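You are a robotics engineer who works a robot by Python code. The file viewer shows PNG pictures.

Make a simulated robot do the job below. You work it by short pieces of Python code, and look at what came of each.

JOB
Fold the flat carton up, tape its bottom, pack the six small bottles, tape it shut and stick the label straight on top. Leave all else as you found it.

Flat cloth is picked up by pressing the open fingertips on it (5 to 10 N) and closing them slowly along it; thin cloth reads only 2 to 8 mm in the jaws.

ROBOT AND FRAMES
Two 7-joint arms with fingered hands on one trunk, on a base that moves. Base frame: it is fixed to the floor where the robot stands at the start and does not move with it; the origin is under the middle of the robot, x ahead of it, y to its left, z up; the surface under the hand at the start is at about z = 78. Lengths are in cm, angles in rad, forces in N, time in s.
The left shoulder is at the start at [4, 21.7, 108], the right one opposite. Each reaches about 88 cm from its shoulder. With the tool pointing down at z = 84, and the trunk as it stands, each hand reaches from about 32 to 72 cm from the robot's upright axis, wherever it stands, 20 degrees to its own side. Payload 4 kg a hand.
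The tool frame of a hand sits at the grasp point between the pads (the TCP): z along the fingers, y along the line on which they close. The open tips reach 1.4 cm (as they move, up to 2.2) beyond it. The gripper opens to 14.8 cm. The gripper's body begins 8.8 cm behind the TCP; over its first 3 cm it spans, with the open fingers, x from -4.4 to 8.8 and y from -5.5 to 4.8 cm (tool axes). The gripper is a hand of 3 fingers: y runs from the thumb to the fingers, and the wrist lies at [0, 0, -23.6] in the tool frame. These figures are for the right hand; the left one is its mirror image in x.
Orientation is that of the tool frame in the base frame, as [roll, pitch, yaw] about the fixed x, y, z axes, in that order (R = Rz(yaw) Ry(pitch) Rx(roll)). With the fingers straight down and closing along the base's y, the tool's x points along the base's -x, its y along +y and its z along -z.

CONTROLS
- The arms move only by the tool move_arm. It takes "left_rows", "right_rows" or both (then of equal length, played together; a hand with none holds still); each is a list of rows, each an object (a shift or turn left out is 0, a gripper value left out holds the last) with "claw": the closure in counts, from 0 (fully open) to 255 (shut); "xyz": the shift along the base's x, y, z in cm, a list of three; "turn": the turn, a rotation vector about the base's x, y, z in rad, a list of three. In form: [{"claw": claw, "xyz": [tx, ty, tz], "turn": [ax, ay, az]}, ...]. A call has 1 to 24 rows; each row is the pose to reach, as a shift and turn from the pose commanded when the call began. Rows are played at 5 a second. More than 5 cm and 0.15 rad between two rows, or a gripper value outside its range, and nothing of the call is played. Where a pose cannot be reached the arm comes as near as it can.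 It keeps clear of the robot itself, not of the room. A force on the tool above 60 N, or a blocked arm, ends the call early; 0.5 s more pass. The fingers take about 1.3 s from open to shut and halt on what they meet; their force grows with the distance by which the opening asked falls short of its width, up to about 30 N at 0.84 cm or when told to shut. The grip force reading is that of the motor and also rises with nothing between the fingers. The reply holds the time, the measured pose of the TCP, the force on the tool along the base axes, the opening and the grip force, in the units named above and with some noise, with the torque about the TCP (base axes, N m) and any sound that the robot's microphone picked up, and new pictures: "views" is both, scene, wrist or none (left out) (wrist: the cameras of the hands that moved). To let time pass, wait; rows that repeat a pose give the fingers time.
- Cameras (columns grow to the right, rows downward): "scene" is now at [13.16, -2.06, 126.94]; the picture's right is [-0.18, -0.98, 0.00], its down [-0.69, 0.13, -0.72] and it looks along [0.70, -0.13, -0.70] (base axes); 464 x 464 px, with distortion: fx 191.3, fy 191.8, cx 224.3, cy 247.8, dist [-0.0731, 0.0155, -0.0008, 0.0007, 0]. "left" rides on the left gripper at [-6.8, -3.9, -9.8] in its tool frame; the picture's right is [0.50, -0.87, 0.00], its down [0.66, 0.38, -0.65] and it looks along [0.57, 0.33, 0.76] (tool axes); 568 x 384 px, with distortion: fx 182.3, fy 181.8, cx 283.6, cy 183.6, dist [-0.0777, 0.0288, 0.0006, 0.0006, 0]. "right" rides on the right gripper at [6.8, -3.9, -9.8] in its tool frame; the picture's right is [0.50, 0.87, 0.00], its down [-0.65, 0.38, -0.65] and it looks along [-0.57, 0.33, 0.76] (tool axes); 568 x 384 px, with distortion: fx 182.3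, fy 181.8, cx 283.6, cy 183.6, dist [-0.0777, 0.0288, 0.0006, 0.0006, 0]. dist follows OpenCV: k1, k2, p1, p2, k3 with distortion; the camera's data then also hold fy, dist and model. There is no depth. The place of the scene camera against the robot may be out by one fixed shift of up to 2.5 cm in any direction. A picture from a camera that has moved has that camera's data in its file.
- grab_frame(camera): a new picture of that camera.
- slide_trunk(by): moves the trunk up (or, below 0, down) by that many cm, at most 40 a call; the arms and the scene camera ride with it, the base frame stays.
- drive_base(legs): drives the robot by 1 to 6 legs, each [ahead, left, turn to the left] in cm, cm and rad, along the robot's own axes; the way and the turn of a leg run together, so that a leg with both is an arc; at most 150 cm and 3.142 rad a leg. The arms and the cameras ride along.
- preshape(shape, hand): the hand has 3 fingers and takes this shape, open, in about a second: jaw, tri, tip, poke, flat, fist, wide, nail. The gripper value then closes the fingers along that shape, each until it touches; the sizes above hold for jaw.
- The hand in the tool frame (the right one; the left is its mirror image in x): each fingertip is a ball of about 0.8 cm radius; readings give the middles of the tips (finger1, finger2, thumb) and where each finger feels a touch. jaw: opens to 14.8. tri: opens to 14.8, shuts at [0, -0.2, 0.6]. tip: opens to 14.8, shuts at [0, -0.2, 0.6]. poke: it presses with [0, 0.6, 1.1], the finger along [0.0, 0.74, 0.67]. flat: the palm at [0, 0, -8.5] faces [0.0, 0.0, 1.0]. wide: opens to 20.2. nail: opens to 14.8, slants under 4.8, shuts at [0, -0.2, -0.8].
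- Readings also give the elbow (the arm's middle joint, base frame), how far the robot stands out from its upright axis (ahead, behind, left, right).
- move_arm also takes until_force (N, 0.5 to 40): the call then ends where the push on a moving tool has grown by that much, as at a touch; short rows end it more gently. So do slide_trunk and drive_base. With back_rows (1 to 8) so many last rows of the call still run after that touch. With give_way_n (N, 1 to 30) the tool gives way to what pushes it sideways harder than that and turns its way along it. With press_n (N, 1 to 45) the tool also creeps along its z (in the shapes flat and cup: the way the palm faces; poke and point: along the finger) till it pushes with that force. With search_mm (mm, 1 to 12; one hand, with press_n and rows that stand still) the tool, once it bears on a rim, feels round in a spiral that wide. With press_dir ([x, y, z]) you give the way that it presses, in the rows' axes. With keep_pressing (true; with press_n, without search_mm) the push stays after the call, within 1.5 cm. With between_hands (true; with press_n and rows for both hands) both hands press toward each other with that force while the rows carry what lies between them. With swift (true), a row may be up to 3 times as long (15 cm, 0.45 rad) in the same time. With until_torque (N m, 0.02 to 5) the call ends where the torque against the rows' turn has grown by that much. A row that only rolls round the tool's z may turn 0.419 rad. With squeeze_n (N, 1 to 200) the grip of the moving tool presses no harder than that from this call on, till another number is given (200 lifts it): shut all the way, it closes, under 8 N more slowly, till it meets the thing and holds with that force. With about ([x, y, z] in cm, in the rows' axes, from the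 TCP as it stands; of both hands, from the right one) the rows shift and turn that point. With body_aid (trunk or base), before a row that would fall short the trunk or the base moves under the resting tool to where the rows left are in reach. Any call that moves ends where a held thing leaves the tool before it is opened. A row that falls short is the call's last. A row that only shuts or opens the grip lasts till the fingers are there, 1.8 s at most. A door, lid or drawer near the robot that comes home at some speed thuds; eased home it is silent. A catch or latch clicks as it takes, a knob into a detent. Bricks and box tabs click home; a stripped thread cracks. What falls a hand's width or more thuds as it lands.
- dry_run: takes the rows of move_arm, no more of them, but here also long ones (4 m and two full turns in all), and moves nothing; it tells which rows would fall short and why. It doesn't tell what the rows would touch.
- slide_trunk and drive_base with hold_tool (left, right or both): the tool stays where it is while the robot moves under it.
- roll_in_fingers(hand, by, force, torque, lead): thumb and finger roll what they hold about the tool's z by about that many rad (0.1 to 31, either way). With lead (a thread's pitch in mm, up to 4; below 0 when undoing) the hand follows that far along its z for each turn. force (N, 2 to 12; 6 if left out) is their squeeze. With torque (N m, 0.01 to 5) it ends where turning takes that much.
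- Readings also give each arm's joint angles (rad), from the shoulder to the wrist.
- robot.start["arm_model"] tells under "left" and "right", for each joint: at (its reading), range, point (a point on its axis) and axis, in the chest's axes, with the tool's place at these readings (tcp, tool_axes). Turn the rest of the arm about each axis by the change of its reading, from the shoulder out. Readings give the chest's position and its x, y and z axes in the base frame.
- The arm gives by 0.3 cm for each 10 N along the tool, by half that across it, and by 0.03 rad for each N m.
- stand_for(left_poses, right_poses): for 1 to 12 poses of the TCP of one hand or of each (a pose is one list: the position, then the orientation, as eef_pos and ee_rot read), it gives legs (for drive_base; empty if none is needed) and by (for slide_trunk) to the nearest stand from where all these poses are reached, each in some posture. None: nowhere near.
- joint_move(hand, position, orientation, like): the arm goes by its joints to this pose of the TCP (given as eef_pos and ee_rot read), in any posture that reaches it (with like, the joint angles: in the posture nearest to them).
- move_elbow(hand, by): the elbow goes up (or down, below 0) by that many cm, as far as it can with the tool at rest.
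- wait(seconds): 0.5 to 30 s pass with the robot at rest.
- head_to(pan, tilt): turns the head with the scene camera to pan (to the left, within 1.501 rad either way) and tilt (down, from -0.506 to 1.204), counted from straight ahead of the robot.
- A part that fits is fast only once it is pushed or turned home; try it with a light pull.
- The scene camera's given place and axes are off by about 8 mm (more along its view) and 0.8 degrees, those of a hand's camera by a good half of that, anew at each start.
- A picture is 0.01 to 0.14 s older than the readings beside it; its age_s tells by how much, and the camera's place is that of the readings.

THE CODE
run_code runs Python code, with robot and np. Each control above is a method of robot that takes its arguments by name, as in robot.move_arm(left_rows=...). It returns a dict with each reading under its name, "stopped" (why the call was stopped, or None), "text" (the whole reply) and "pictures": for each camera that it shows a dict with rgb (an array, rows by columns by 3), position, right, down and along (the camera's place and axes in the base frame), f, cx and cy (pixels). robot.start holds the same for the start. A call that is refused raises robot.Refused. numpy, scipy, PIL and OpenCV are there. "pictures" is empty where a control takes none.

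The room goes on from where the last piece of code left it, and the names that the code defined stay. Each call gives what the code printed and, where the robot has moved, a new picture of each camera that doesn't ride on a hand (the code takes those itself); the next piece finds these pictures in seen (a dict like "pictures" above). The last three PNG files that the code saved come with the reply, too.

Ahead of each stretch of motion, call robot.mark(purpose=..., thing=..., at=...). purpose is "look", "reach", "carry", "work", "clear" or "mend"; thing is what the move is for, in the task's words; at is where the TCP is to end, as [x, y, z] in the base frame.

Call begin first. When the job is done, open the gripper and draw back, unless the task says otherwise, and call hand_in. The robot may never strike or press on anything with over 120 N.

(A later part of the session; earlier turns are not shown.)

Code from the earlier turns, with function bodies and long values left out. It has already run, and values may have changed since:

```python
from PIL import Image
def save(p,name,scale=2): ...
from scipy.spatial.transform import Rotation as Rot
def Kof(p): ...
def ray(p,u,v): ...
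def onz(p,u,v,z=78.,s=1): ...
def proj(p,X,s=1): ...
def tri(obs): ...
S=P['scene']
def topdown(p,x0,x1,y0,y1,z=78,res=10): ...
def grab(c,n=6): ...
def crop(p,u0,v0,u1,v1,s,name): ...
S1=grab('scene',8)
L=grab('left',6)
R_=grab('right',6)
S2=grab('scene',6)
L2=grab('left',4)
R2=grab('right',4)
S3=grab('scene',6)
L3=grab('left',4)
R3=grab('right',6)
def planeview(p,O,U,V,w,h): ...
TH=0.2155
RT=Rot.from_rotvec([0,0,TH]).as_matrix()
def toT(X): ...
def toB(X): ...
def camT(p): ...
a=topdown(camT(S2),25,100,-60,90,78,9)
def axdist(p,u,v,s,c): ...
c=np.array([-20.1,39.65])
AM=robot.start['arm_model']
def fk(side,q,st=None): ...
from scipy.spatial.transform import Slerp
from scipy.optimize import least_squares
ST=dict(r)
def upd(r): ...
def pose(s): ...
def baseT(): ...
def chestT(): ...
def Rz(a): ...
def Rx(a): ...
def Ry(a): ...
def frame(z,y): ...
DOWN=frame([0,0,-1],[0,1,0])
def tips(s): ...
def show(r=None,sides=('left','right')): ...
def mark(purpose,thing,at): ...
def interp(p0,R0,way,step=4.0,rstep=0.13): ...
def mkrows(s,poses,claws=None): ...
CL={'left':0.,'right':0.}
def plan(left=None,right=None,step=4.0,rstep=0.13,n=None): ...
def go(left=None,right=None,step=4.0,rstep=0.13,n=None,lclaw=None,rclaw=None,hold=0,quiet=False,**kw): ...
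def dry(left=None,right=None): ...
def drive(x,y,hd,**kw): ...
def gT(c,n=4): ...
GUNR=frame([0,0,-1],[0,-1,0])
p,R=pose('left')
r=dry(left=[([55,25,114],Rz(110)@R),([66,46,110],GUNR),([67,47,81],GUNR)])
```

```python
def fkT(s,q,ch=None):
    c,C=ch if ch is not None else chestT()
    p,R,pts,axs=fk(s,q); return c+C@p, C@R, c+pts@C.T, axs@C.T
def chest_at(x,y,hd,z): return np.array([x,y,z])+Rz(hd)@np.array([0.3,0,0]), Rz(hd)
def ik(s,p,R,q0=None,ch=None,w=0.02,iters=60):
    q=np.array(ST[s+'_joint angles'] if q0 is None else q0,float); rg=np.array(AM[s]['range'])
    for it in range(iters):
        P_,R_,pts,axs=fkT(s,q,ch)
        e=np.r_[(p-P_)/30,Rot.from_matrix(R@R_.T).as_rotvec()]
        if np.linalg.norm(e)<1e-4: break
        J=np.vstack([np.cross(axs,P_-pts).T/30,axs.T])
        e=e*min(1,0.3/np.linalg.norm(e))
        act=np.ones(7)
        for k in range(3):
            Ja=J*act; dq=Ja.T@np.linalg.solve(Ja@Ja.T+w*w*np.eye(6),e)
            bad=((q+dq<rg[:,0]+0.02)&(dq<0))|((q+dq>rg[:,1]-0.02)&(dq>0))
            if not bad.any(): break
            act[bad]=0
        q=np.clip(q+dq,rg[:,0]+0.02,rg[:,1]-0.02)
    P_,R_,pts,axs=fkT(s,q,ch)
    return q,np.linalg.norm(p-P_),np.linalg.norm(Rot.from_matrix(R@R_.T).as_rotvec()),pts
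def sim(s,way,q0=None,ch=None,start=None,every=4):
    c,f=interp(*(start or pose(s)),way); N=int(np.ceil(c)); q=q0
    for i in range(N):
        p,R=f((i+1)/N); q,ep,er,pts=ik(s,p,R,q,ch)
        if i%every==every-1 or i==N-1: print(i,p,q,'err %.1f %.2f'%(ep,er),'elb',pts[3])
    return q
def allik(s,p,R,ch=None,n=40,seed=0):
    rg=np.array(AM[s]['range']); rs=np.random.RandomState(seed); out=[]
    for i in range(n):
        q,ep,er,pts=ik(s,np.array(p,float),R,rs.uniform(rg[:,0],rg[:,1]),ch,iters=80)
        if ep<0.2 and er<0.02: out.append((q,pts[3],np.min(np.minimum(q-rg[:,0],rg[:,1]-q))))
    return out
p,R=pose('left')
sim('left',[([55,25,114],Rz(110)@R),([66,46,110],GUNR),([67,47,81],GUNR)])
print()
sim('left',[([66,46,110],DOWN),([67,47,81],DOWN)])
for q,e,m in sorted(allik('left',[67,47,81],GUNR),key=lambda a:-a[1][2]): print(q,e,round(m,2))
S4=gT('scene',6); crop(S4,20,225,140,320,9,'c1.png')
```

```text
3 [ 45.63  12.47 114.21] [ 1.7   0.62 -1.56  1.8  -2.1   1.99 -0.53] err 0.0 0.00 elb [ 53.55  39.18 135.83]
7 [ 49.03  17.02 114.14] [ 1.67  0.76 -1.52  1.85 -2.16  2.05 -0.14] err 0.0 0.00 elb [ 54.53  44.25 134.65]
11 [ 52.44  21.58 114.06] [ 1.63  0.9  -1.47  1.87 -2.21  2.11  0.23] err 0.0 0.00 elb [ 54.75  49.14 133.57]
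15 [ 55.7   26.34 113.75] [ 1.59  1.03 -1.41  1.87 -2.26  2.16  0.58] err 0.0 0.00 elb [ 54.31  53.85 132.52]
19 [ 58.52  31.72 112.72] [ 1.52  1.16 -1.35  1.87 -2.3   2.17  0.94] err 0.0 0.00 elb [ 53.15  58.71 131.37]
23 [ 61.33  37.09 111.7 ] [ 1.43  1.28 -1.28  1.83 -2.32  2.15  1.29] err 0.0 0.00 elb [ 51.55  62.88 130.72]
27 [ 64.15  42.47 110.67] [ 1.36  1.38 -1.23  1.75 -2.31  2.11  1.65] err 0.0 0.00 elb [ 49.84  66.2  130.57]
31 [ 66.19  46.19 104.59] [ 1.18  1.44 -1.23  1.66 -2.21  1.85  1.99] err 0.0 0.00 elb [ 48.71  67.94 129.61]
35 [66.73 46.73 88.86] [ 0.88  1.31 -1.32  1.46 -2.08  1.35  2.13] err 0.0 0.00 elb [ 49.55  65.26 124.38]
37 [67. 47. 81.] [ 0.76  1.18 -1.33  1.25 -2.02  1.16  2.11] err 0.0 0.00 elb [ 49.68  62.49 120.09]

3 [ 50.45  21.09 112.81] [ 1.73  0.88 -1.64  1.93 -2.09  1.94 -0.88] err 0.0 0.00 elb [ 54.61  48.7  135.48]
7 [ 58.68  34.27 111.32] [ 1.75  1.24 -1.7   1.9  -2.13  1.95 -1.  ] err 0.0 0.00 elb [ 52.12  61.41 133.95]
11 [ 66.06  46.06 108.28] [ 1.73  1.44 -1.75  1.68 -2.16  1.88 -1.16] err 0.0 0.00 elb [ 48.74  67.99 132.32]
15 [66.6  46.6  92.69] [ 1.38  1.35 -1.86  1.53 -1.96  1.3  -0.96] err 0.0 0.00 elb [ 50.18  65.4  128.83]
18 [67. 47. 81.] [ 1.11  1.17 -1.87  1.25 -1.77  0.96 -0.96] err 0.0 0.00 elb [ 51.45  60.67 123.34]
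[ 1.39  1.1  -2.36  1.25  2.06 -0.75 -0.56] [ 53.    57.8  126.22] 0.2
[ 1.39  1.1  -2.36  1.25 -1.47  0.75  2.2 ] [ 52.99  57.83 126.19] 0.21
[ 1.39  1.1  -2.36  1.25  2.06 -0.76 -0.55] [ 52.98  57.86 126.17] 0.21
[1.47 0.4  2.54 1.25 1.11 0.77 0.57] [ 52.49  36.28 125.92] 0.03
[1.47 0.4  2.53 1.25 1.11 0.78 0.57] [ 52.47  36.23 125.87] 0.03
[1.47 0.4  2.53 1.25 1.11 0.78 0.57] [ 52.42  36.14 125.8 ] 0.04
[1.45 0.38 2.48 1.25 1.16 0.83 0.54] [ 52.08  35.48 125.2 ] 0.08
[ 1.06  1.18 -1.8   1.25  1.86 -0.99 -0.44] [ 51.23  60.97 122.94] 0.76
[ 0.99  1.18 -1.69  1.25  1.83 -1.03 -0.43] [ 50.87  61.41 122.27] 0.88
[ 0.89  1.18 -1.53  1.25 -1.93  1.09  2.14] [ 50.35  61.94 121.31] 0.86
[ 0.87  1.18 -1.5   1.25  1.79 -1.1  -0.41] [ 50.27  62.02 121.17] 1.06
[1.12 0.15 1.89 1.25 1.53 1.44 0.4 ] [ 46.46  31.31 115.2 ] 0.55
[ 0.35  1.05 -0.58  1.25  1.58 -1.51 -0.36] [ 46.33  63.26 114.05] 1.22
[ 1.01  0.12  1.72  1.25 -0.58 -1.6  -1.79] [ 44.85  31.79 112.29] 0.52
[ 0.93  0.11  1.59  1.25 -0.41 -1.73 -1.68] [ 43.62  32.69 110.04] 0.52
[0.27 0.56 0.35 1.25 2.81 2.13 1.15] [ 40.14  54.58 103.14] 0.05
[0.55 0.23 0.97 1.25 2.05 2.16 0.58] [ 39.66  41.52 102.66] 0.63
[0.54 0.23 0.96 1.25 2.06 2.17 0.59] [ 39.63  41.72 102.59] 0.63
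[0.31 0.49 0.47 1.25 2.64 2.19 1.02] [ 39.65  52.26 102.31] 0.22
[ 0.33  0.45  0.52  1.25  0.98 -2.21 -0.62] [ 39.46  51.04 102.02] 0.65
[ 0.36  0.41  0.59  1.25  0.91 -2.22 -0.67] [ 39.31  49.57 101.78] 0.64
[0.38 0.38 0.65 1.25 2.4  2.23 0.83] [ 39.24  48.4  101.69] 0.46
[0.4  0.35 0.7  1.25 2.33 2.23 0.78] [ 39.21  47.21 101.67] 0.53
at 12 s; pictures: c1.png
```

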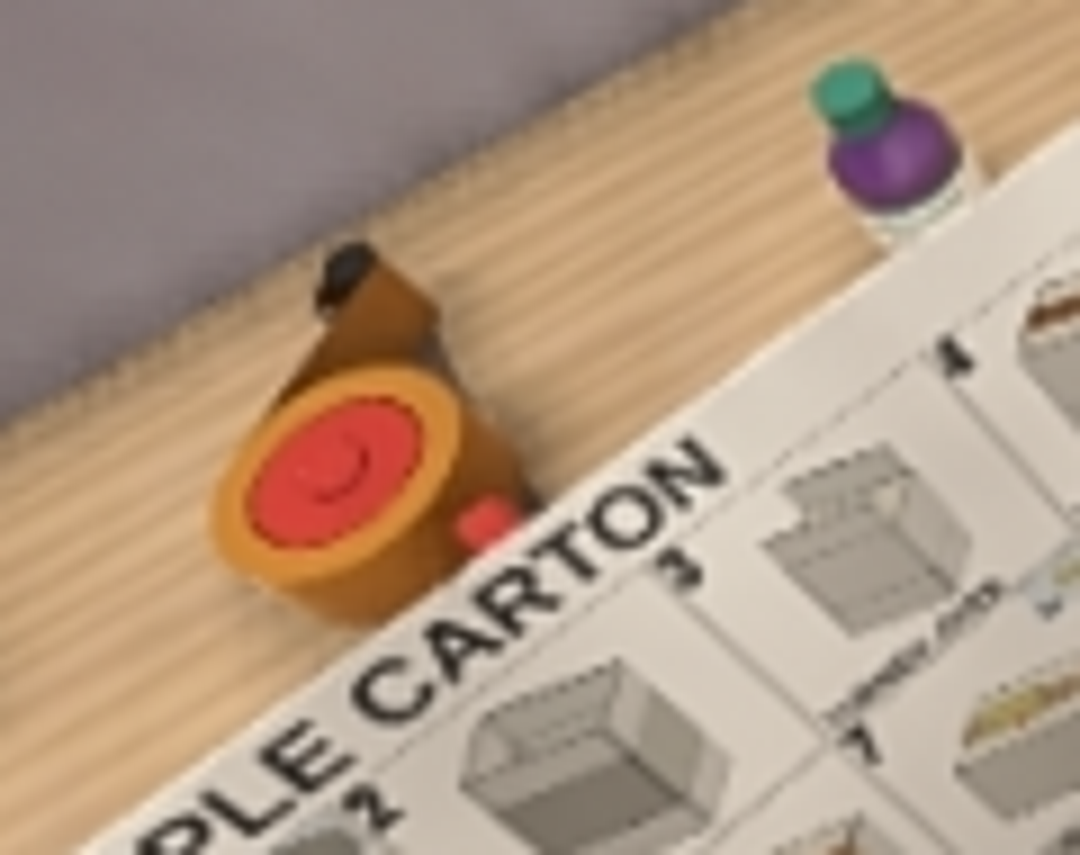

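```python
def mkrows(s,poses,claws=None):
    p0,R0=pose(s); rows=[]; last=np.zeros(3)
    for i,(p,R) in enumerate(poses):
        v=Rot.from_matrix(R@R0.T).as_rotvec(); a=np.linalg.norm(v)
        if a>2:
            v2=v*(1-2*np.pi/a)
            if np.linalg.norm(v2-last)<np.linalg.norm(v-last): v=v2
        last=v
        d={'xyz':[float(x) for x in toB(p-p0)],'turn':[float(x) for x in toB(v)]}
        if claws is not None and claws[i] is not None: d['claw']=float(claws[i])
        rows.append(d)
    return rows
p,R=pose('left')
W=[([55,27,114],Rz(110)@R),([67,46,110],Rz(-30)@GUNR),([68,47,101],GUNR)]
r=dry(left=W)
if 'fall short' not in r['text']:
    mark('reach','tape gun',[68,47,101])
    r=go(left=W,rstep=0.145,lclaw=60)
    L5=gT('left',6); save(L5,'l.png',3)
```

```text
every row is in reach
left fingertips at the last pose, as now bent (base frame): [[50.4, 54.9, 100.4], [64.2, 57.9, 100.4], [54.7, 68.4, 100.4]]
  > left joints allow a turn about the tool's z of: [4.887, -1.047]
left p [ 68.12  46.96 100.98] z [-0.01  0.   -1.  ] y [-0. -1. -0.] F [-0.33 -1.05  0.3 ] M [-0.01 -0.01  0.01] gap 11.31 grip 0.0
    q [ 1.16  1.41 -1.31  1.56 -2.15  1.72  1.97] elbow [ 48.76  67.07 128.73]
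at 20 s; pictures: scene, l.png
```

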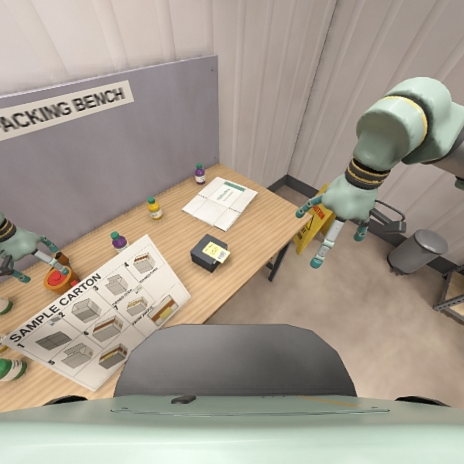

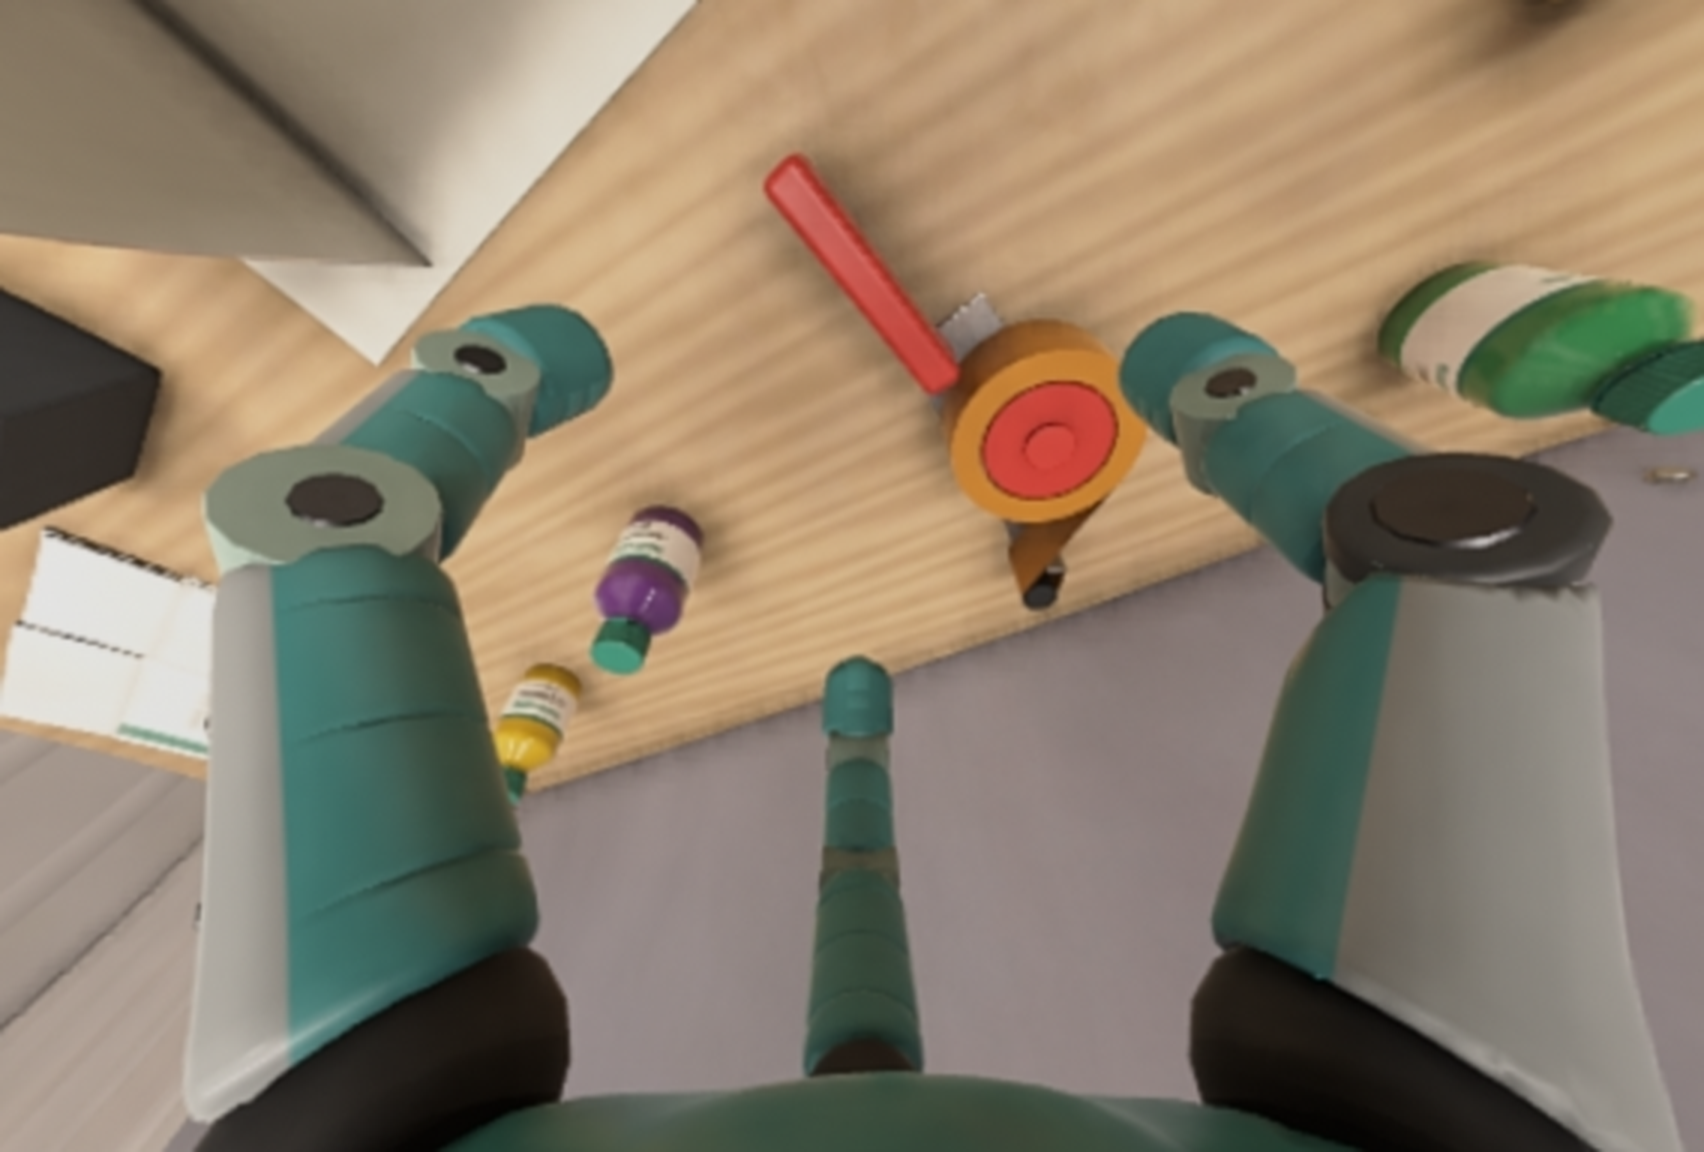

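```python
L2T=camT(L2);S2T=camT(S2);L0T=camT(L);S3T=camT(S3)
def cs(u,v,u0,v0,s): return ((u+.5)/s+u0-.5,(v+.5)/s+v0-.5,1)
print('hub',tri([(L5,1050,446,3),(L2T,93,283,2),(S4,*cs(325,470,20,225,9)),(S2T,*cs(320,305,175,228,14))]))
print('hub',tri([(L5,1050,446,3),(L2T,93,283,2)]))
print('roller',tri([(L5,1039,597,3),(S4,*cs(348,263,20,225,9)),(S2T,*cs(530,170,175,228,14))]))
print('handle end',tri([(L5,784,173,3),(L0T,*cs(285,372,0,170,5))]))
print('purple cap',tri([(L5,617,656,3),(L2T,113,137,2),(S4,*cs(848,85,20,225,9))]))
Image.fromarray(topdown(L5,54,96,34,66,83.5,26)).save('td0.png')
crop(L5,300,85,400,215,9,'c1.png')
Image.fromarray(topdown(L5,54,96,34,66,78.3,26)).save('td1.png')
```

```text
hub (array([81.01, 52.87, 81.91]), [0.300093318714118, 1.3493769316687718, 0.5074452609355345, 1.0600436875380252])
hub (array([81.13, 53.12, 82.85]), [0.5191388536019049, 0.5191388536018805])
roller (array([92.52, 48.52, 81.47]), [0.8516126093045969, 0.3955179900295937, 0.6817108498323454])
handle end (array([62.31, 47.12, 82.3 ]), [0.5599284274244677, 0.5599284274244724])
purple cap (array([77.32, 24.69, 89.01]), [0.15531906286255953, 0.8702148173615619, 0.8611396490896432])
at 20 s; pictures: td0.png, c1.png, td1.png
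```

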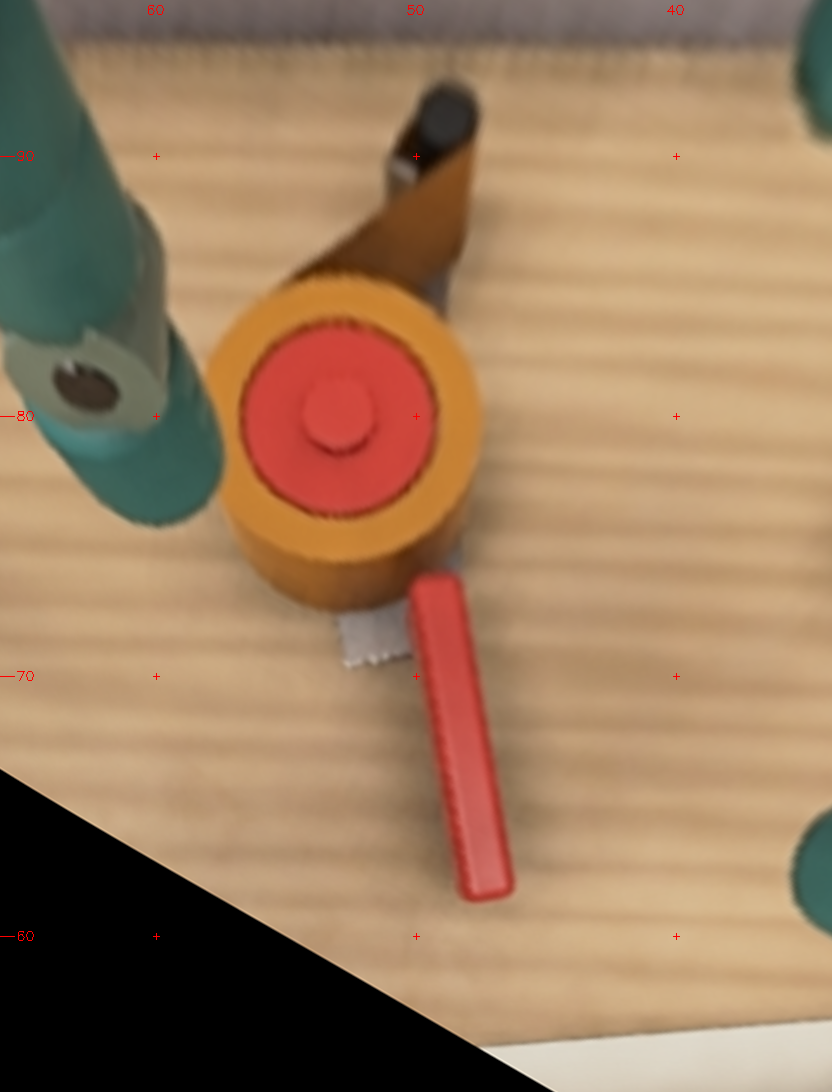

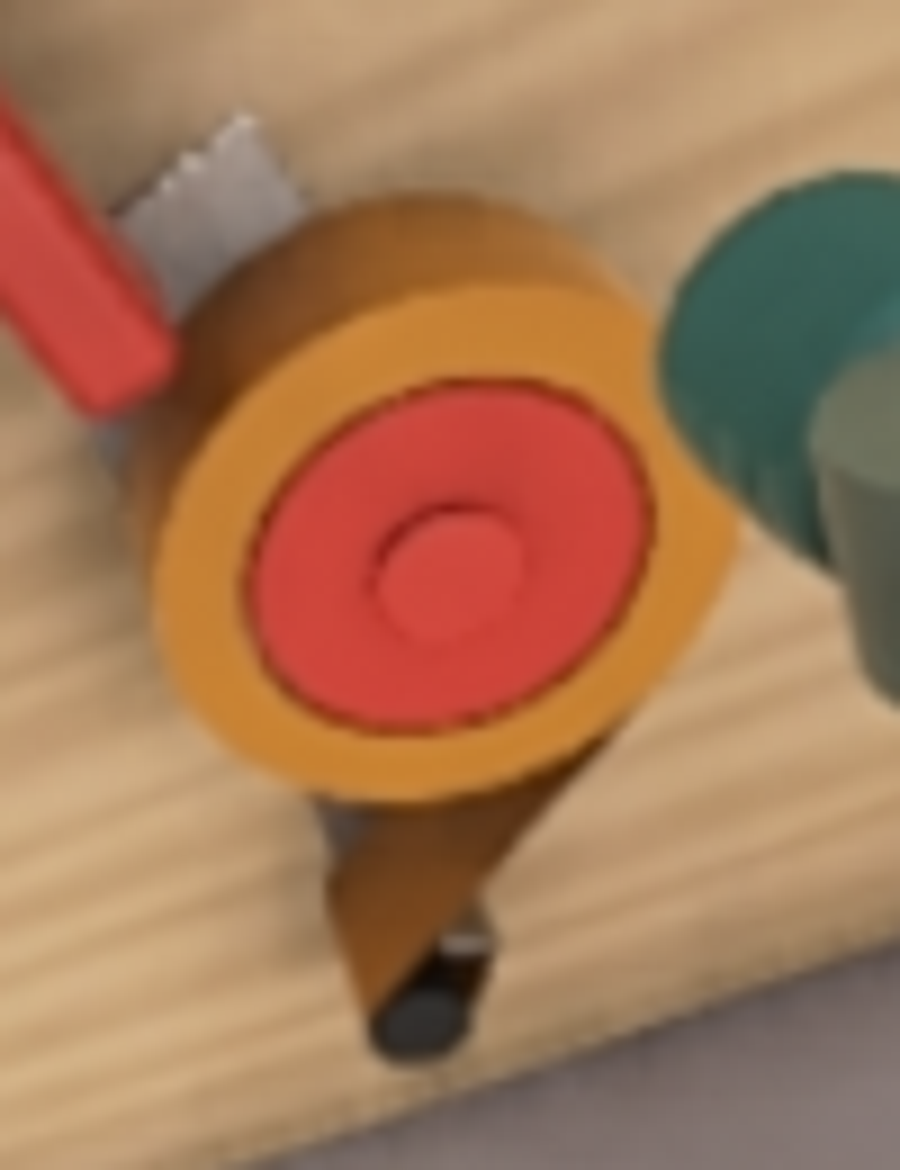

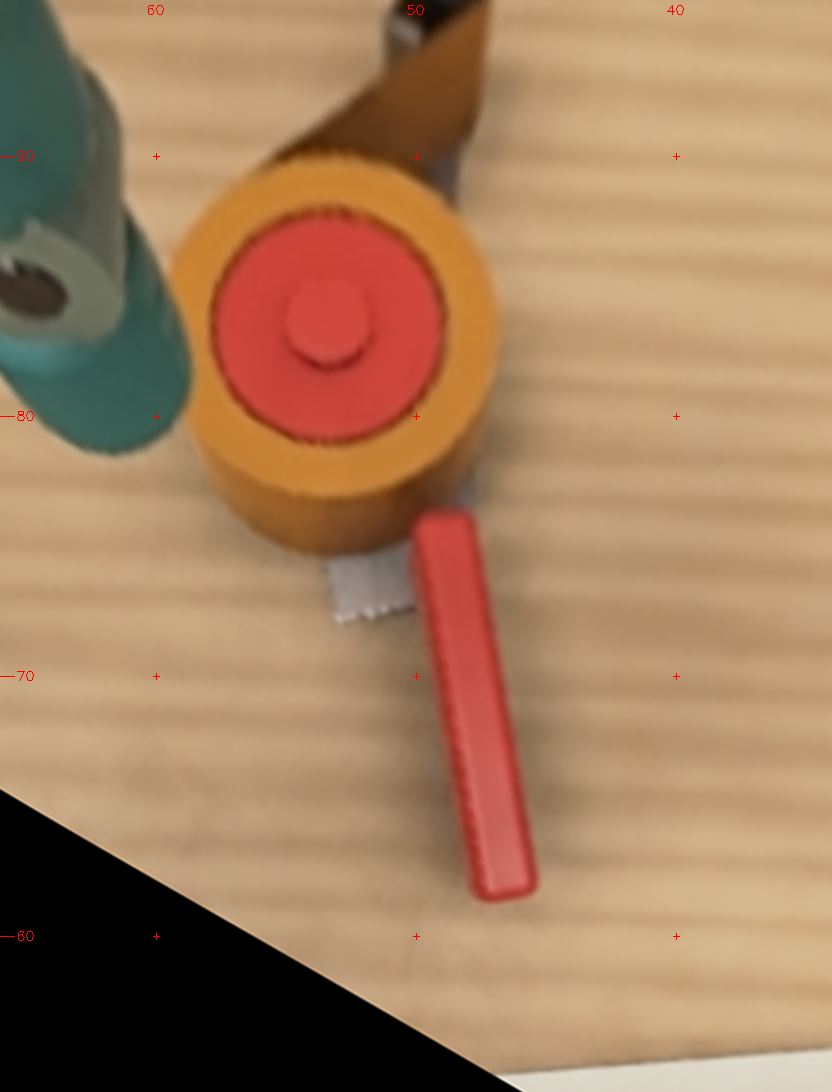

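```python
GR=Rz(-25)@GUNR
ch=chest_at(4,45,-65,131.8)
q,ep,er,pts=ik('left',*pose('left'),None,ch); print(q,ep,pts[3])
sim('left',[([80.3,53,92],GR),([80.3,53,80.5],GR)],q,ch)
mark('reach','tape gun',[80.3,53,91])
r=drive(4,45,-65,hold_tool='left'); show(r,['left'])
W=[([78,52,96],GR),([80.3,53,90],GR)]
r=dry(left=W+[([80.3,53,80.5],GR)])
if 'fall short' not in r['text']:
    r=go(left=W,lclaw=0)
    L6=gT('left',6); save(L6,'l.png',3)
```

```text
[ 1.01  1.79 -1.4   1.86 -1.95  1.41  2.38] 7.94096346371279e-06 [ 56.41  69.82 135.08]
3 [79.99 52.85 92.23] [ 0.94  1.59 -1.59  1.18 -1.59  1.16  1.46] err 0.0 0.00 elb [ 59.23  64.49 130.43]
6 [80.3 53.  80.5] [ 0.72  1.31 -1.7   0.8  -1.18  0.92  1.26] err 0.0 0.00 elb [ 59.91  58.21 122.46]
base [ 4.14 45.01] -64.60099140100031 None
left p [ 68.07  46.97 101.05] z [-0.01  0.01 -1.  ] y [ 0.   -1.   -0.01] F [-0.32 -0.54  0.7 ] M [0.02 0.01 0.03] gap 11.31 grip 0.2
    q [ 1.06  1.81 -1.42  1.89 -1.98  1.43  2.38] elbow [ 56.23  70.16 134.95]
every row is in reach
left fingertips at the last pose, as now bent (base frame): [[61.0, 67.0, 79.8], [71.9, 64.6, 79.9], [68.5, 75.2, 79.9]]
  > left joints allow a turn about the tool's z of: [4.363, -1.571]
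left p [80.52 52.84 89.98] z [ 0.  0. -1.] y [-0.42 -0.91 -0.  ] F [0.77 1.16 0.8 ] M [0.01 0.03 0.01] gap 14.75 grip 0.1
    q [ 0.91  1.56 -1.61  1.14 -1.53  1.1   1.44] elbow [ 59.37  63.89 129.77]
at 25 s; pictures: scene, l.png
```

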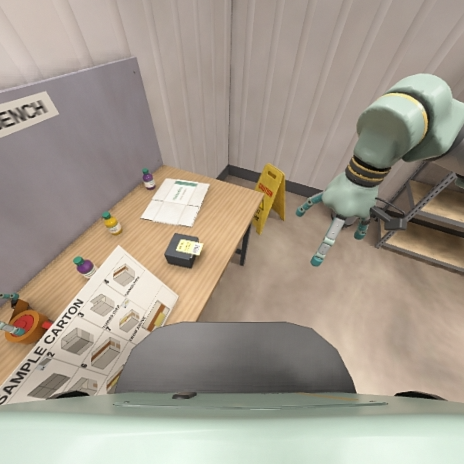

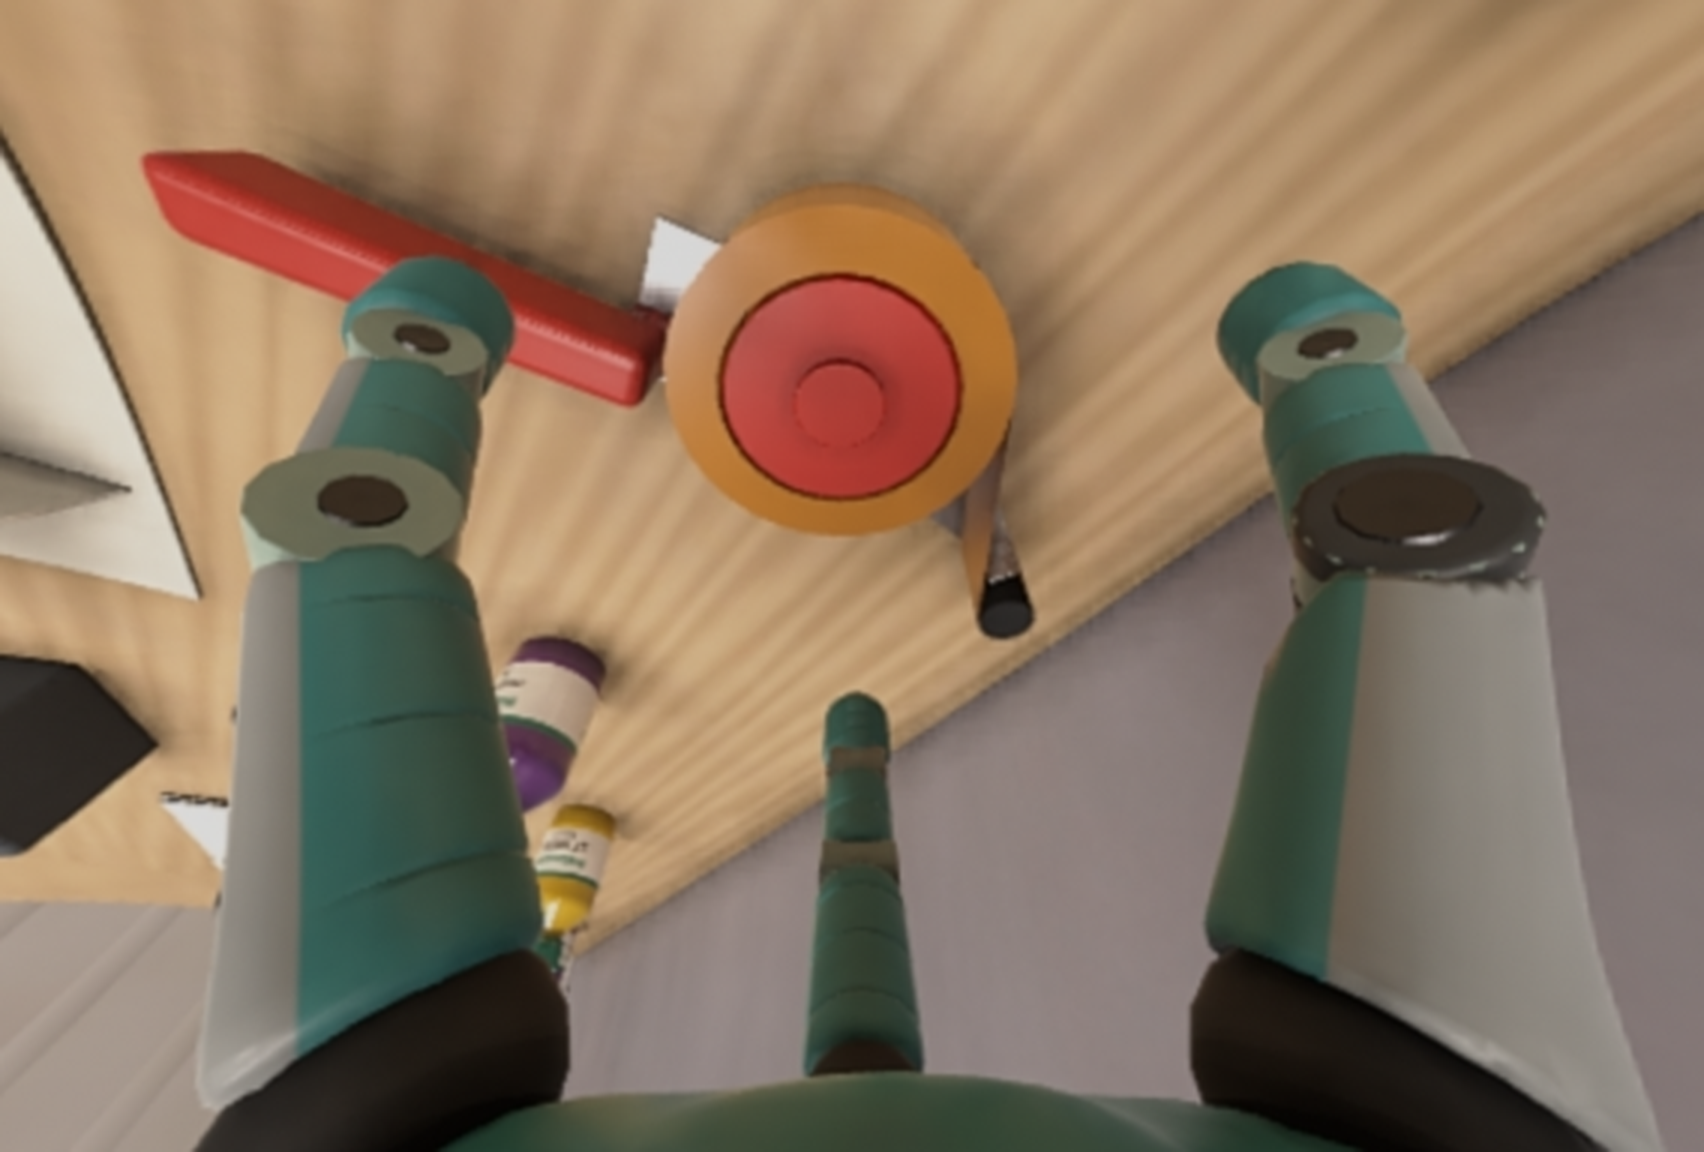

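```python
CAL={'left':np.zeros(6),'right':np.zeros(6),'scene':np.zeros(6)}
def cal(p,c,x=None):
    x=CAL[c] if x is None else x
    M=np.stack([p['right'],p['down'],p['along']],1); q=dict(p)
    q['position']=np.array(p['position'])+M@x[:3]; M2=M@Rot.from_rotvec(x[3:]).as_matrix()
    q['right'],q['down'],q['along']=M2.T; return q
PIC={'S':(camT(S),'scene',3),'S1':(camT(S1),'scene',3),'S2':(S2T,'scene',3),'S3':(S3T,'scene',3),'L0':(L0T,'left',2),'L2':(L2T,'left',2),'L3':(camT(L3),'left',2),'L5':(L5,'left',3),'L6':(L6,'left',3),
     'R0':(camT(R_),'right',2),'R2':(camT(R2),'right',2),'R3':(camT(R3),'right',3)}
OBS={
'foot':{'L5':(376,365),'L6':(200,598),'L2':(415,217),'S':(302,875),'S1':(725,820),'S2':(712,932),'R2':(780,382)},
'gusset':{'L5':(433,265),'L6':(130,489),'L2':(391,268)},
'plate':{'L5':(984,292),'L6':(657,216)},
'hub':{'L5':(1050,446),'L6':(840,405),'L2':(95,284)},
'roller':{'L5':(1039,597),'L6':(1004,617)},
'cardBR':{'S':(318,1047),'S1':(670,958),'S2':(671,1057),'S3':(866,828),'R3':(750,320),'L0':(514,443),'L2':(532,309),'R0':(990,408)},
'cardTR':{'S':(137,700),'S3':(891,611),'R3':(624,666),'S2':(716,831)},
'cardTL':{'S1':(345,573),'S3':(534,629),'R3':(1114,788),'L3':(289,72)},
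'cardBL':{'S3':(563,849),'L3':(543,196)},
'pcap':{'L5':(617,656),'L2':(113,137),'S':(202,692),'S2':(725,778),'S3':(789,582),'R3':(670,688)},
'labNL':{'S':(494,948),'S1':(857,1003),'S2':(807,1108),'L0':(689,433),'L2':(637,261),'R2':(789,281),'R3':(517,225)},
'labNR':{'S':(564,910),'S1':(937,1015),'S2':(865,1117),'L0':(778,373),'L2':(676,215),'R2':(744,277),'R3':(419,198),'S3':(1041,797)},
'labFL':{'S':(448,859),'S1':(856,895),'S2':(811,1014),'L0':(557,358),'L2':(563,205),'R2':(759,345)},
'labFR':{'S':(513,828),'S1':(925,903),'S2':(864,1021),'L0':(641,270),'L2':(601,152),'R2':(717,343)},
'cNL':{'S':(635,800),'S1':(1044,960),'S2':(961,1061),'R0':(641,435),'R2':(616,313),'R3':(322,280),'L5':(44,532),'S3':(1054,741)},
'cFL':{'S':(526,680),'S2':(936,881),'R2':(594,431)},
'cFR':{'S':(718,601),'S1':(1270,800),'S2':(1165,909)},
'cNR':{'S2':(1265,1111),'R2':(387,303),'S3':(1224,706)},
}
def BA(verbose=True,zfix={}):
    names=list(OBS); X0=[tri([(cal(PIC[k][0],PIC[k][1]),u,v,PIC[k][2]) for k,(u,v) in OBS[n].items()])[0] for n in names]
    cams=['left','right','scene']; sig={'left':[.3]*3+[.006]*3,'right':[.3]*3+[.006]*3,'scene':[1.]*3+[.012]*3}
    def res(x,rep=False):
        C={c:x[6*i:6*i+6] for i,c in enumerate(cams)}; X=x[18:].reshape(-1,3); o=[]
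        Pc={k:cal(v[0],v[1],C[v[1]]) for k,v in PIC.items()}
        for n,Xi in zip(names,X):
            es=[]
            for k,(u,v) in OBS[n].items():
                s=PIC[k][2]; e=(proj(Pc[k],Xi,s)[0]-[u,v])/s; o+=list(e/0.6); es.append('%s %.1f'%(k,np.linalg.norm(e)))
            if n in zfix: o.append((Xi[2]-zfix[n])/0.05)
            if rep: print(n,Xi,', '.join(es))
        for c in cams: o+=list(C[c]/np.array(sig[c]))
        return np.array(o)
    x=least_squares(res,np.r_[np.concatenate([CAL[c] for c in cams]),np.ravel(X0)],loss='soft_l1').x
    for i,c in enumerate(cams): CAL[c]=x[6*i:6*i+6]; print(c,CAL[c][:3],np.degrees(CAL[c][3:]))
    if verbose: res(x,True)
    return dict(zip(names,x[18:].reshape(-1,3)))
PT=BA()
L6c=cal(L6,'left')
Image.fromarray(topdown(L6c,58,96,40,64,PT['roller'][2],30)).save('td0.png')
crop(L6,300,130,365,220,12,'c1.png')
```

```text
left [ 0.07 -0.22  0.61] [-0.53  0.11 -0.44]
right [-0.32 -0.42 -0.49] [ 0.16 -0.12  0.34]
scene [-0.67 -1.17 -0.33] [ 0.15  0.06 -0.35]
foot [57.46 18.7  77.98] L5 0.4, L6 0.3, L2 0.3, S 0.3, S1 0.3, S2 1.1, R2 0.2
gusset [55.79 27.18 78.15] L5 1.1, L6 0.4, L2 0.9
plate [72.47 52.88 78.26] L5 0.6, L6 0.3
hub [80.14 52.86 83.55] L5 0.4, L6 0.0, L2 0.4
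roller [91.61 48.75 83.31] L5 0.3, L6 0.2
cardBR [38.54 16.93 78.29] S 1.0, S1 0.6, S2 0.2, S3 0.6, R3 0.3, L0 0.2, L2 1.2, R0 0.3
cardTR [ 53.56  18.17 104.39] S 0.3, S3 0.3, R3 0.4, S2 0.9
cardTL [ 50.16  59.81 104.47] S1 2.6, S3 0.5, R3 0.2, L3 0.2
cardBL [35.09 58.64 78.13] S3 0.3, L3 0.1
pcap [77.24 25.22 89.39] L5 0.5, L2 0.2, S 0.7, S2 0.7, S3 0.5, R3 1.4
labNL [37.77  0.58 85.22] S 0.8, S1 1.1, S2 1.5, L0 1.4, L2 0.1, R2 0.2, R3 0.2
labNR [39.16 -5.38 85.24] S 1.1, S1 0.5, S2 0.7, L0 0.4, L2 0.8, R2 0.2, R3 0.4, S3 0.6
labFL [47.64  2.68 85.27] S 0.7, S1 0.3, S2 0.6, L0 0.2, L2 0.6, R2 1.2
labFR [48.99 -3.26 85.57] S 0.8, S1 0.4, S2 0.5, L0 0.1, L2 0.3, R2 0.0
cNL [ 52.9  -16.25  78.2 ] S 2.7, S1 0.6, S2 0.2, R0 1.0, R2 0.4, R3 0.3, L5 0.2, S3 1.6
cFL [ 79.78 -10.11  78.69] S 0.3, S2 0.2, R2 0.1
cFR [ 88.28 -44.01  79.25] S 0.5, S1 0.3, S2 0.5
cNR [ 60.67 -50.26  79.02] S2 0.8, R2 0.3, S3 1.0
at 25 s; pictures: td0.png, c1.png
```

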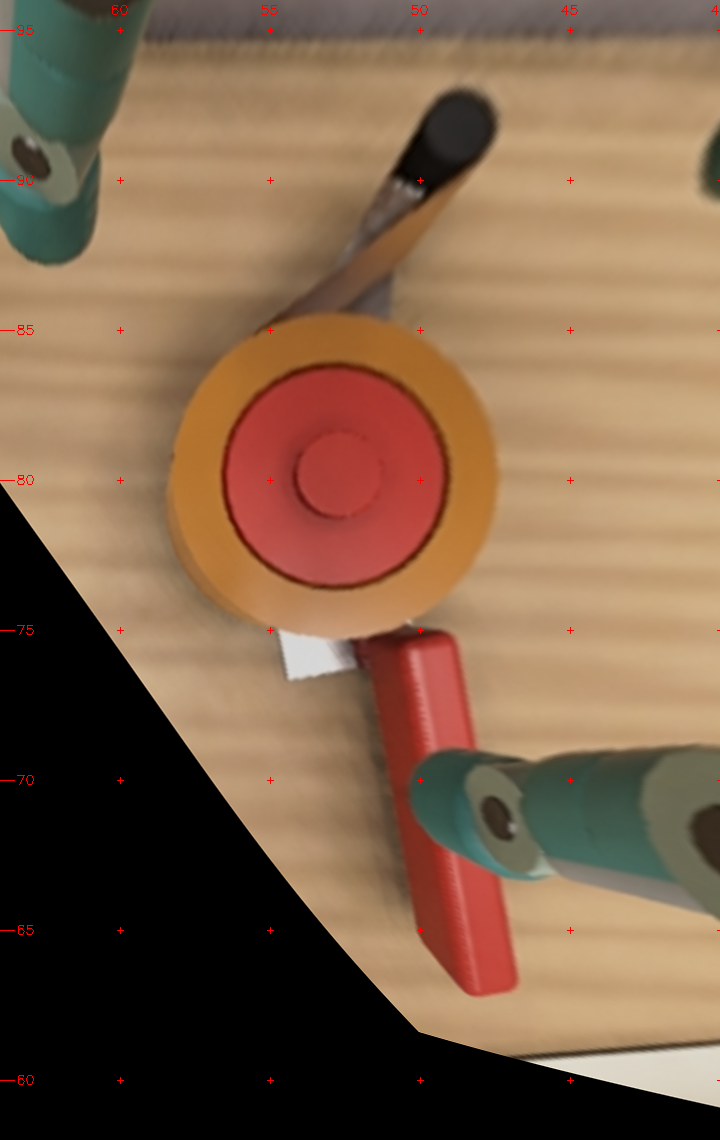

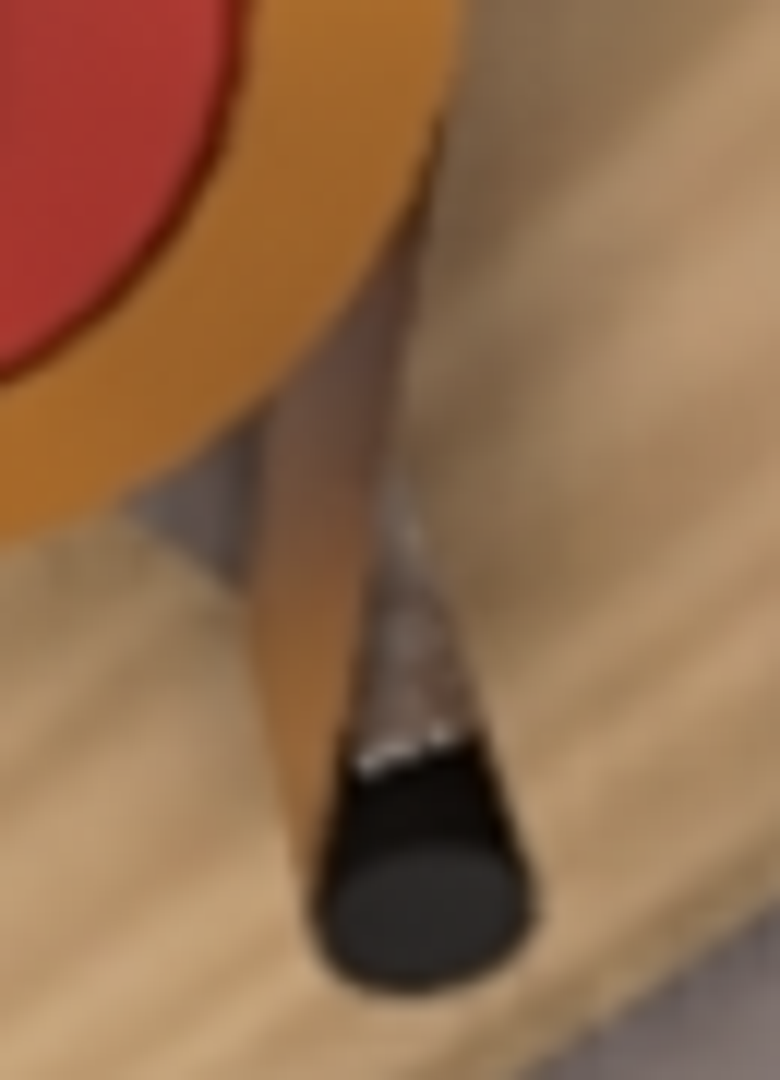

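```python
GUN0=dict(C=np.array([80.1,52.85,80.8]),R=GR.copy())
mark('reach','tape gun',[80.1,52.85,81.3])
r=go(left=[([80.1,52.85,81.3],GR)],step=2.2)
r=go(left=[([80.1,52.85,81.3],GR)],lclaw=255)
GUN0['grasp']=pose('left')
La=cal(gT('left',3),'left'); save(La,'l0.png',2)
if 9.5<ST['left_finger_gap']<12:
    mark('carry','tape gun',[76,45,100])
    r=go(left=[([80,52.8,88],GR),([76,48,101],GR)],step=3,hold=1)
    Lb=cal(gT('left',3),'left'); save(Lb,'l.png',2)
```

```text
> left joints allow a turn about the tool's z of: [4.363, -1.571]
left p [79.9  52.92 81.37] z [ 0.  0. -1.] y [-0.42 -0.91 -0.  ] F [-0.26 -0.25 -0.5 ] M [ 0.01 -0.01  0.02] gap 14.75 grip 0.0
    q [ 0.72  1.38 -1.65  0.93 -1.27  0.9   1.35] elbow [ 60.08  59.85 124.01]
  > left joints allow a turn about the tool's z of: [4.189, -1.745]
left p [80.15 52.86 81.19] z [ 0.  0. -1.] y [-0.42 -0.91 -0.  ] F [ 0.27 -0.16  0.2 ] M [ 0.04 -0.01 -0.03] gap 13.2 grip 0.1
    q [ 0.72  1.37 -1.64  0.9  -1.26  0.91  1.33] elbow [ 60.11  59.63 123.62]
at 28 s; pictures: scene, l0.png
```

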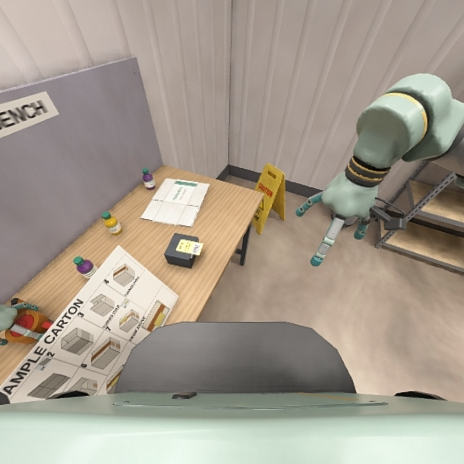

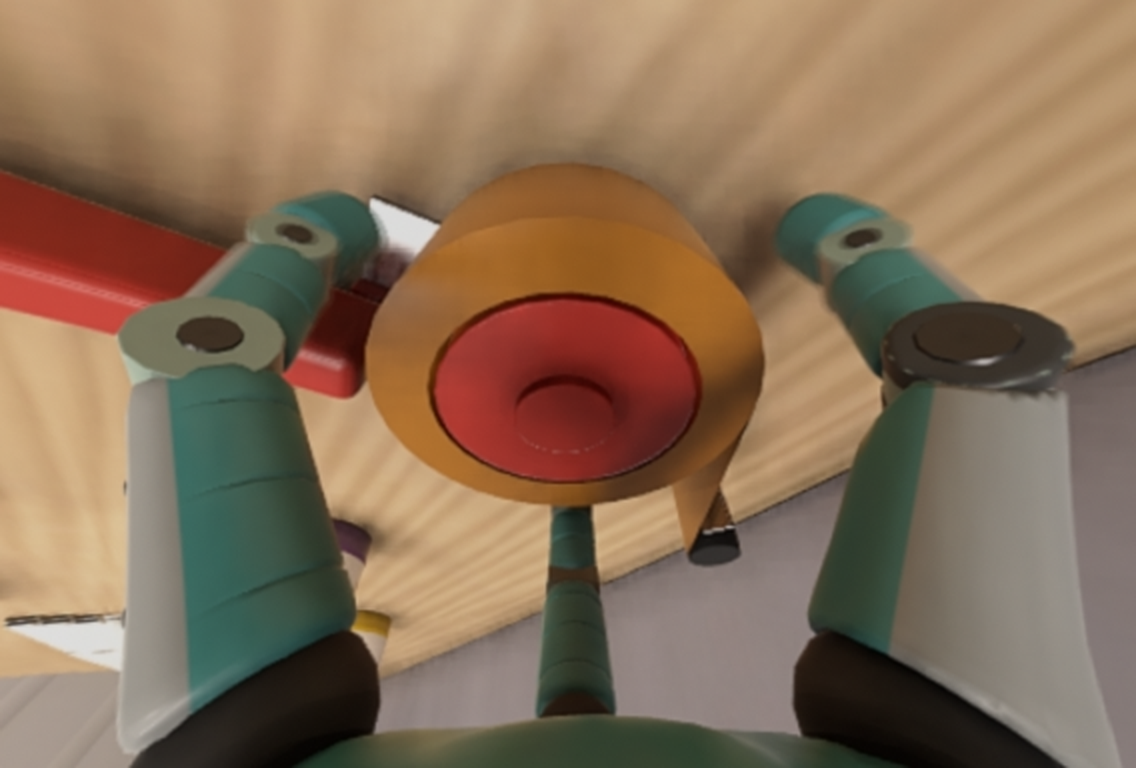

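```python
CMD={'left':None,'right':None}
def cpose(s): return CMD[s] if CMD[s] is not None else pose(s)
def mkrows(s,poses,claws=None):
    p0,R0=cpose(s); rows=[]; last=np.zeros(3)
    for i,(p,R) in enumerate(poses):
        v=Rot.from_matrix(R@R0.T).as_rotvec(); a=np.linalg.norm(v)
        if a>2:
            v2=v*(1-2*np.pi/a)
            if np.linalg.norm(v2-last)<np.linalg.norm(v-last): v=v2
        last=v
        d={'xyz':[float(x) for x in toB(p-p0)],'turn':[float(x) for x in toB(v)]}
        if claws is not None and claws[i] is not None: d['claw']=float(claws[i])
        rows.append(d)
    return rows
def plan(left=None,right=None,step=4.0,rstep=0.13,n=None):
    fs={};N=1
    for s,w in (('left',left),('right',right)):
        if w is not None:
            c,f=interp(*cpose(s),w,step,rstep); fs[s]=f; N=max(N,int(np.ceil(c-1e-6)))
    if n: N=max(N,n)
    return {s:[f((i+1)/N) for i in range(N)] for s,f in fs.items()},N
def play(PS,cl={},quiet=False,**kw):
    N=len(list(PS.values())[0])
    nch=int(np.ceil(N/24)); ch=int(np.ceil(N/nch))
    for i0 in range(0,N,ch):
        a={s+'_rows':mkrows(s,PS[s][i0:i0+ch],cl[s][i0:i0+ch] if s in cl else None) for s in PS}
        r=upd(robot.move_arm(**a,**kw))
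        for s in PS:
            tgt=PS[s][i0:i0+ch][-1]
            err=np.linalg.norm(pose(s)[0]-tgt[0])
            if r['stopped'] or 'press_n' in kw or 'give_way_n' in kw or 'short' in r['text'] or err>0.7:
                CMD[s]=None
                if err>0.7 and not r['stopped']: print(s,'off target by',pose(s)[0]-tgt[0])
            else: CMD[s]=(np.array(tgt[0]),tgt[1])
        if r['stopped']: break
    if not quiet or r['stopped']: show(r,list(PS))
    return r
def go(left=None,right=None,step=4.0,rstep=0.13,n=None,lclaw=None,rclaw=None,hold=0,quiet=False,**kw):
    PS,N=plan(left,right,step,rstep,n)
    for s in PS: PS[s]+= [PS[s][-1]]*hold
    cl={}
    for s,c in (('left',lclaw),('right',rclaw)):
        if s in PS and c is not None:
            cl[s]=[CL[s]+(c-CL[s])*min(1,(i+1)/max(1,N-2)) for i in range(N+hold)]; CL[s]=c
    return play(PS,cl,quiet,**kw)
def grip(left=None,right=None,n=1,quiet=False,**kw):
    a={}
    for s,c in (('left',left),('right',right)):
        if c is not None: a[s+'_rows']=[{'claw':float(c)}]*n; CL[s]=c
    r=upd(robot.move_arm(**a,**kw))
    if not quiet: show(r,[k[:-5] for k in a])
    return r
def drive(x,y,hd,**kw):
    b=baseT(); d=np.array([x-b[0],y-b[1],0]); t=np.radians(hd)-b[2]
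    v=Rz(-np.degrees(b[2]+t/2))@d
    if abs(t)>1e-3: v=v*(t/2)/np.sin(t/2)
    r=upd(robot.drive_base(legs=[[float(v[0]),float(v[1]),float(t)]],**kw)); b=baseT(); print('base',b[:2],np.degrees(b[2]),r['stopped'])
    CMD['left']=CMD['right']=None; return r
def trunk(by,**kw):
    r=upd(robot.slide_trunk(by=float(by),**kw)); CMD['left']=CMD['right']=None; print('chest',chestT()[0],r['stopped']); return r
def show(r=None,sides=('left','right')):
    if r is not None:
        if r.get('stopped'): print('STOPPED:',r['stopped'])
        known=('clock','left_','right_','trunk travel','robot x','stands out','chest ','head pan','left joints allow','right joints allow')
        for l in r['text'].split('\n'):
            if not l.startswith(known) or 'touch' in l or 'mean' in l: print('  >',l)
    for s in sides:
        p,R=pose(s)
        print(s,'p',p,'z',R[:,2],'y',R[:,1],'F',toT(ST[s+'_ft_force']),'M',toT(ST[s+'_ft_torque']),'gap',ST[s+'_finger_gap'],'grip',ST[s+'_gripper_force'])
        print('    q',np.array(ST[s+'_joint angles']),'elbow',toT(ST[s+'_elbow']))
def pic(c,n=4): return cal(gT(c,n),c)
r=grip(left=255)
print(ST['left_fingertips'])
GUN0['grasp']=pose('left')
La=pic('left',3); save(La,'l0.png',2)
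if 9.5<ST['left_finger_gap']<12:
    mark('carry','tape gun',[76,45,100])
    r=go(left=[([80,52.8,88],GR),([76,48,101],GR)],step=3,hold=2)
    Lb=pic('left',3); save(Lb,'l.png',2)
```

```text
> left_mean force: [-0.94, -0.69, 0.11]
  > left_touch: [[-4.53, 2.54, 0.53], [5.04, 2.77, 0.62], [0.09, -4.91, 0.67]]
  > right_mean force: [0.02, 0.19, -0.34]
left p [80.13 52.86 81.18] z [ 0.  0. -1.] y [-0.42 -0.91 -0.  ] F [-0.35  0.28  1.1 ] M [-0.02  0.02  0.04] gap 9.74 grip 30.1
    q [ 0.72  1.37 -1.65  0.91 -1.26  0.91  1.33] elbow [ 60.11  59.63 123.62]
[[-4.96, 2.68, 0.62], [5.38, 2.98, 0.65], [0.01, -5.37, 0.56]]
  > left_mean force: [-0.66, 0.17, -3.09]
  > left_touch: [[-4.48, 2.64, 0.63], [4.98, 2.81, 0.54], [0.04, -4.89, 0.58]]
  > right_mean force: [0.56, -0.17, 0.13]
left p [ 76.    47.93 100.97] z [-0.01 -0.   -1.  ] y [-0.42 -0.91  0.  ] F [-0.79 -0.34 -4.1 ] M [ 0.03 -0.06  0.01] gap 9.71 grip 29.8
    q [ 1.05  1.72 -1.37  1.53 -1.91  1.5   1.63] elbow [ 57.52  68.24 133.16]
at 32 s; pictures: scene, l0.png, l.png
```

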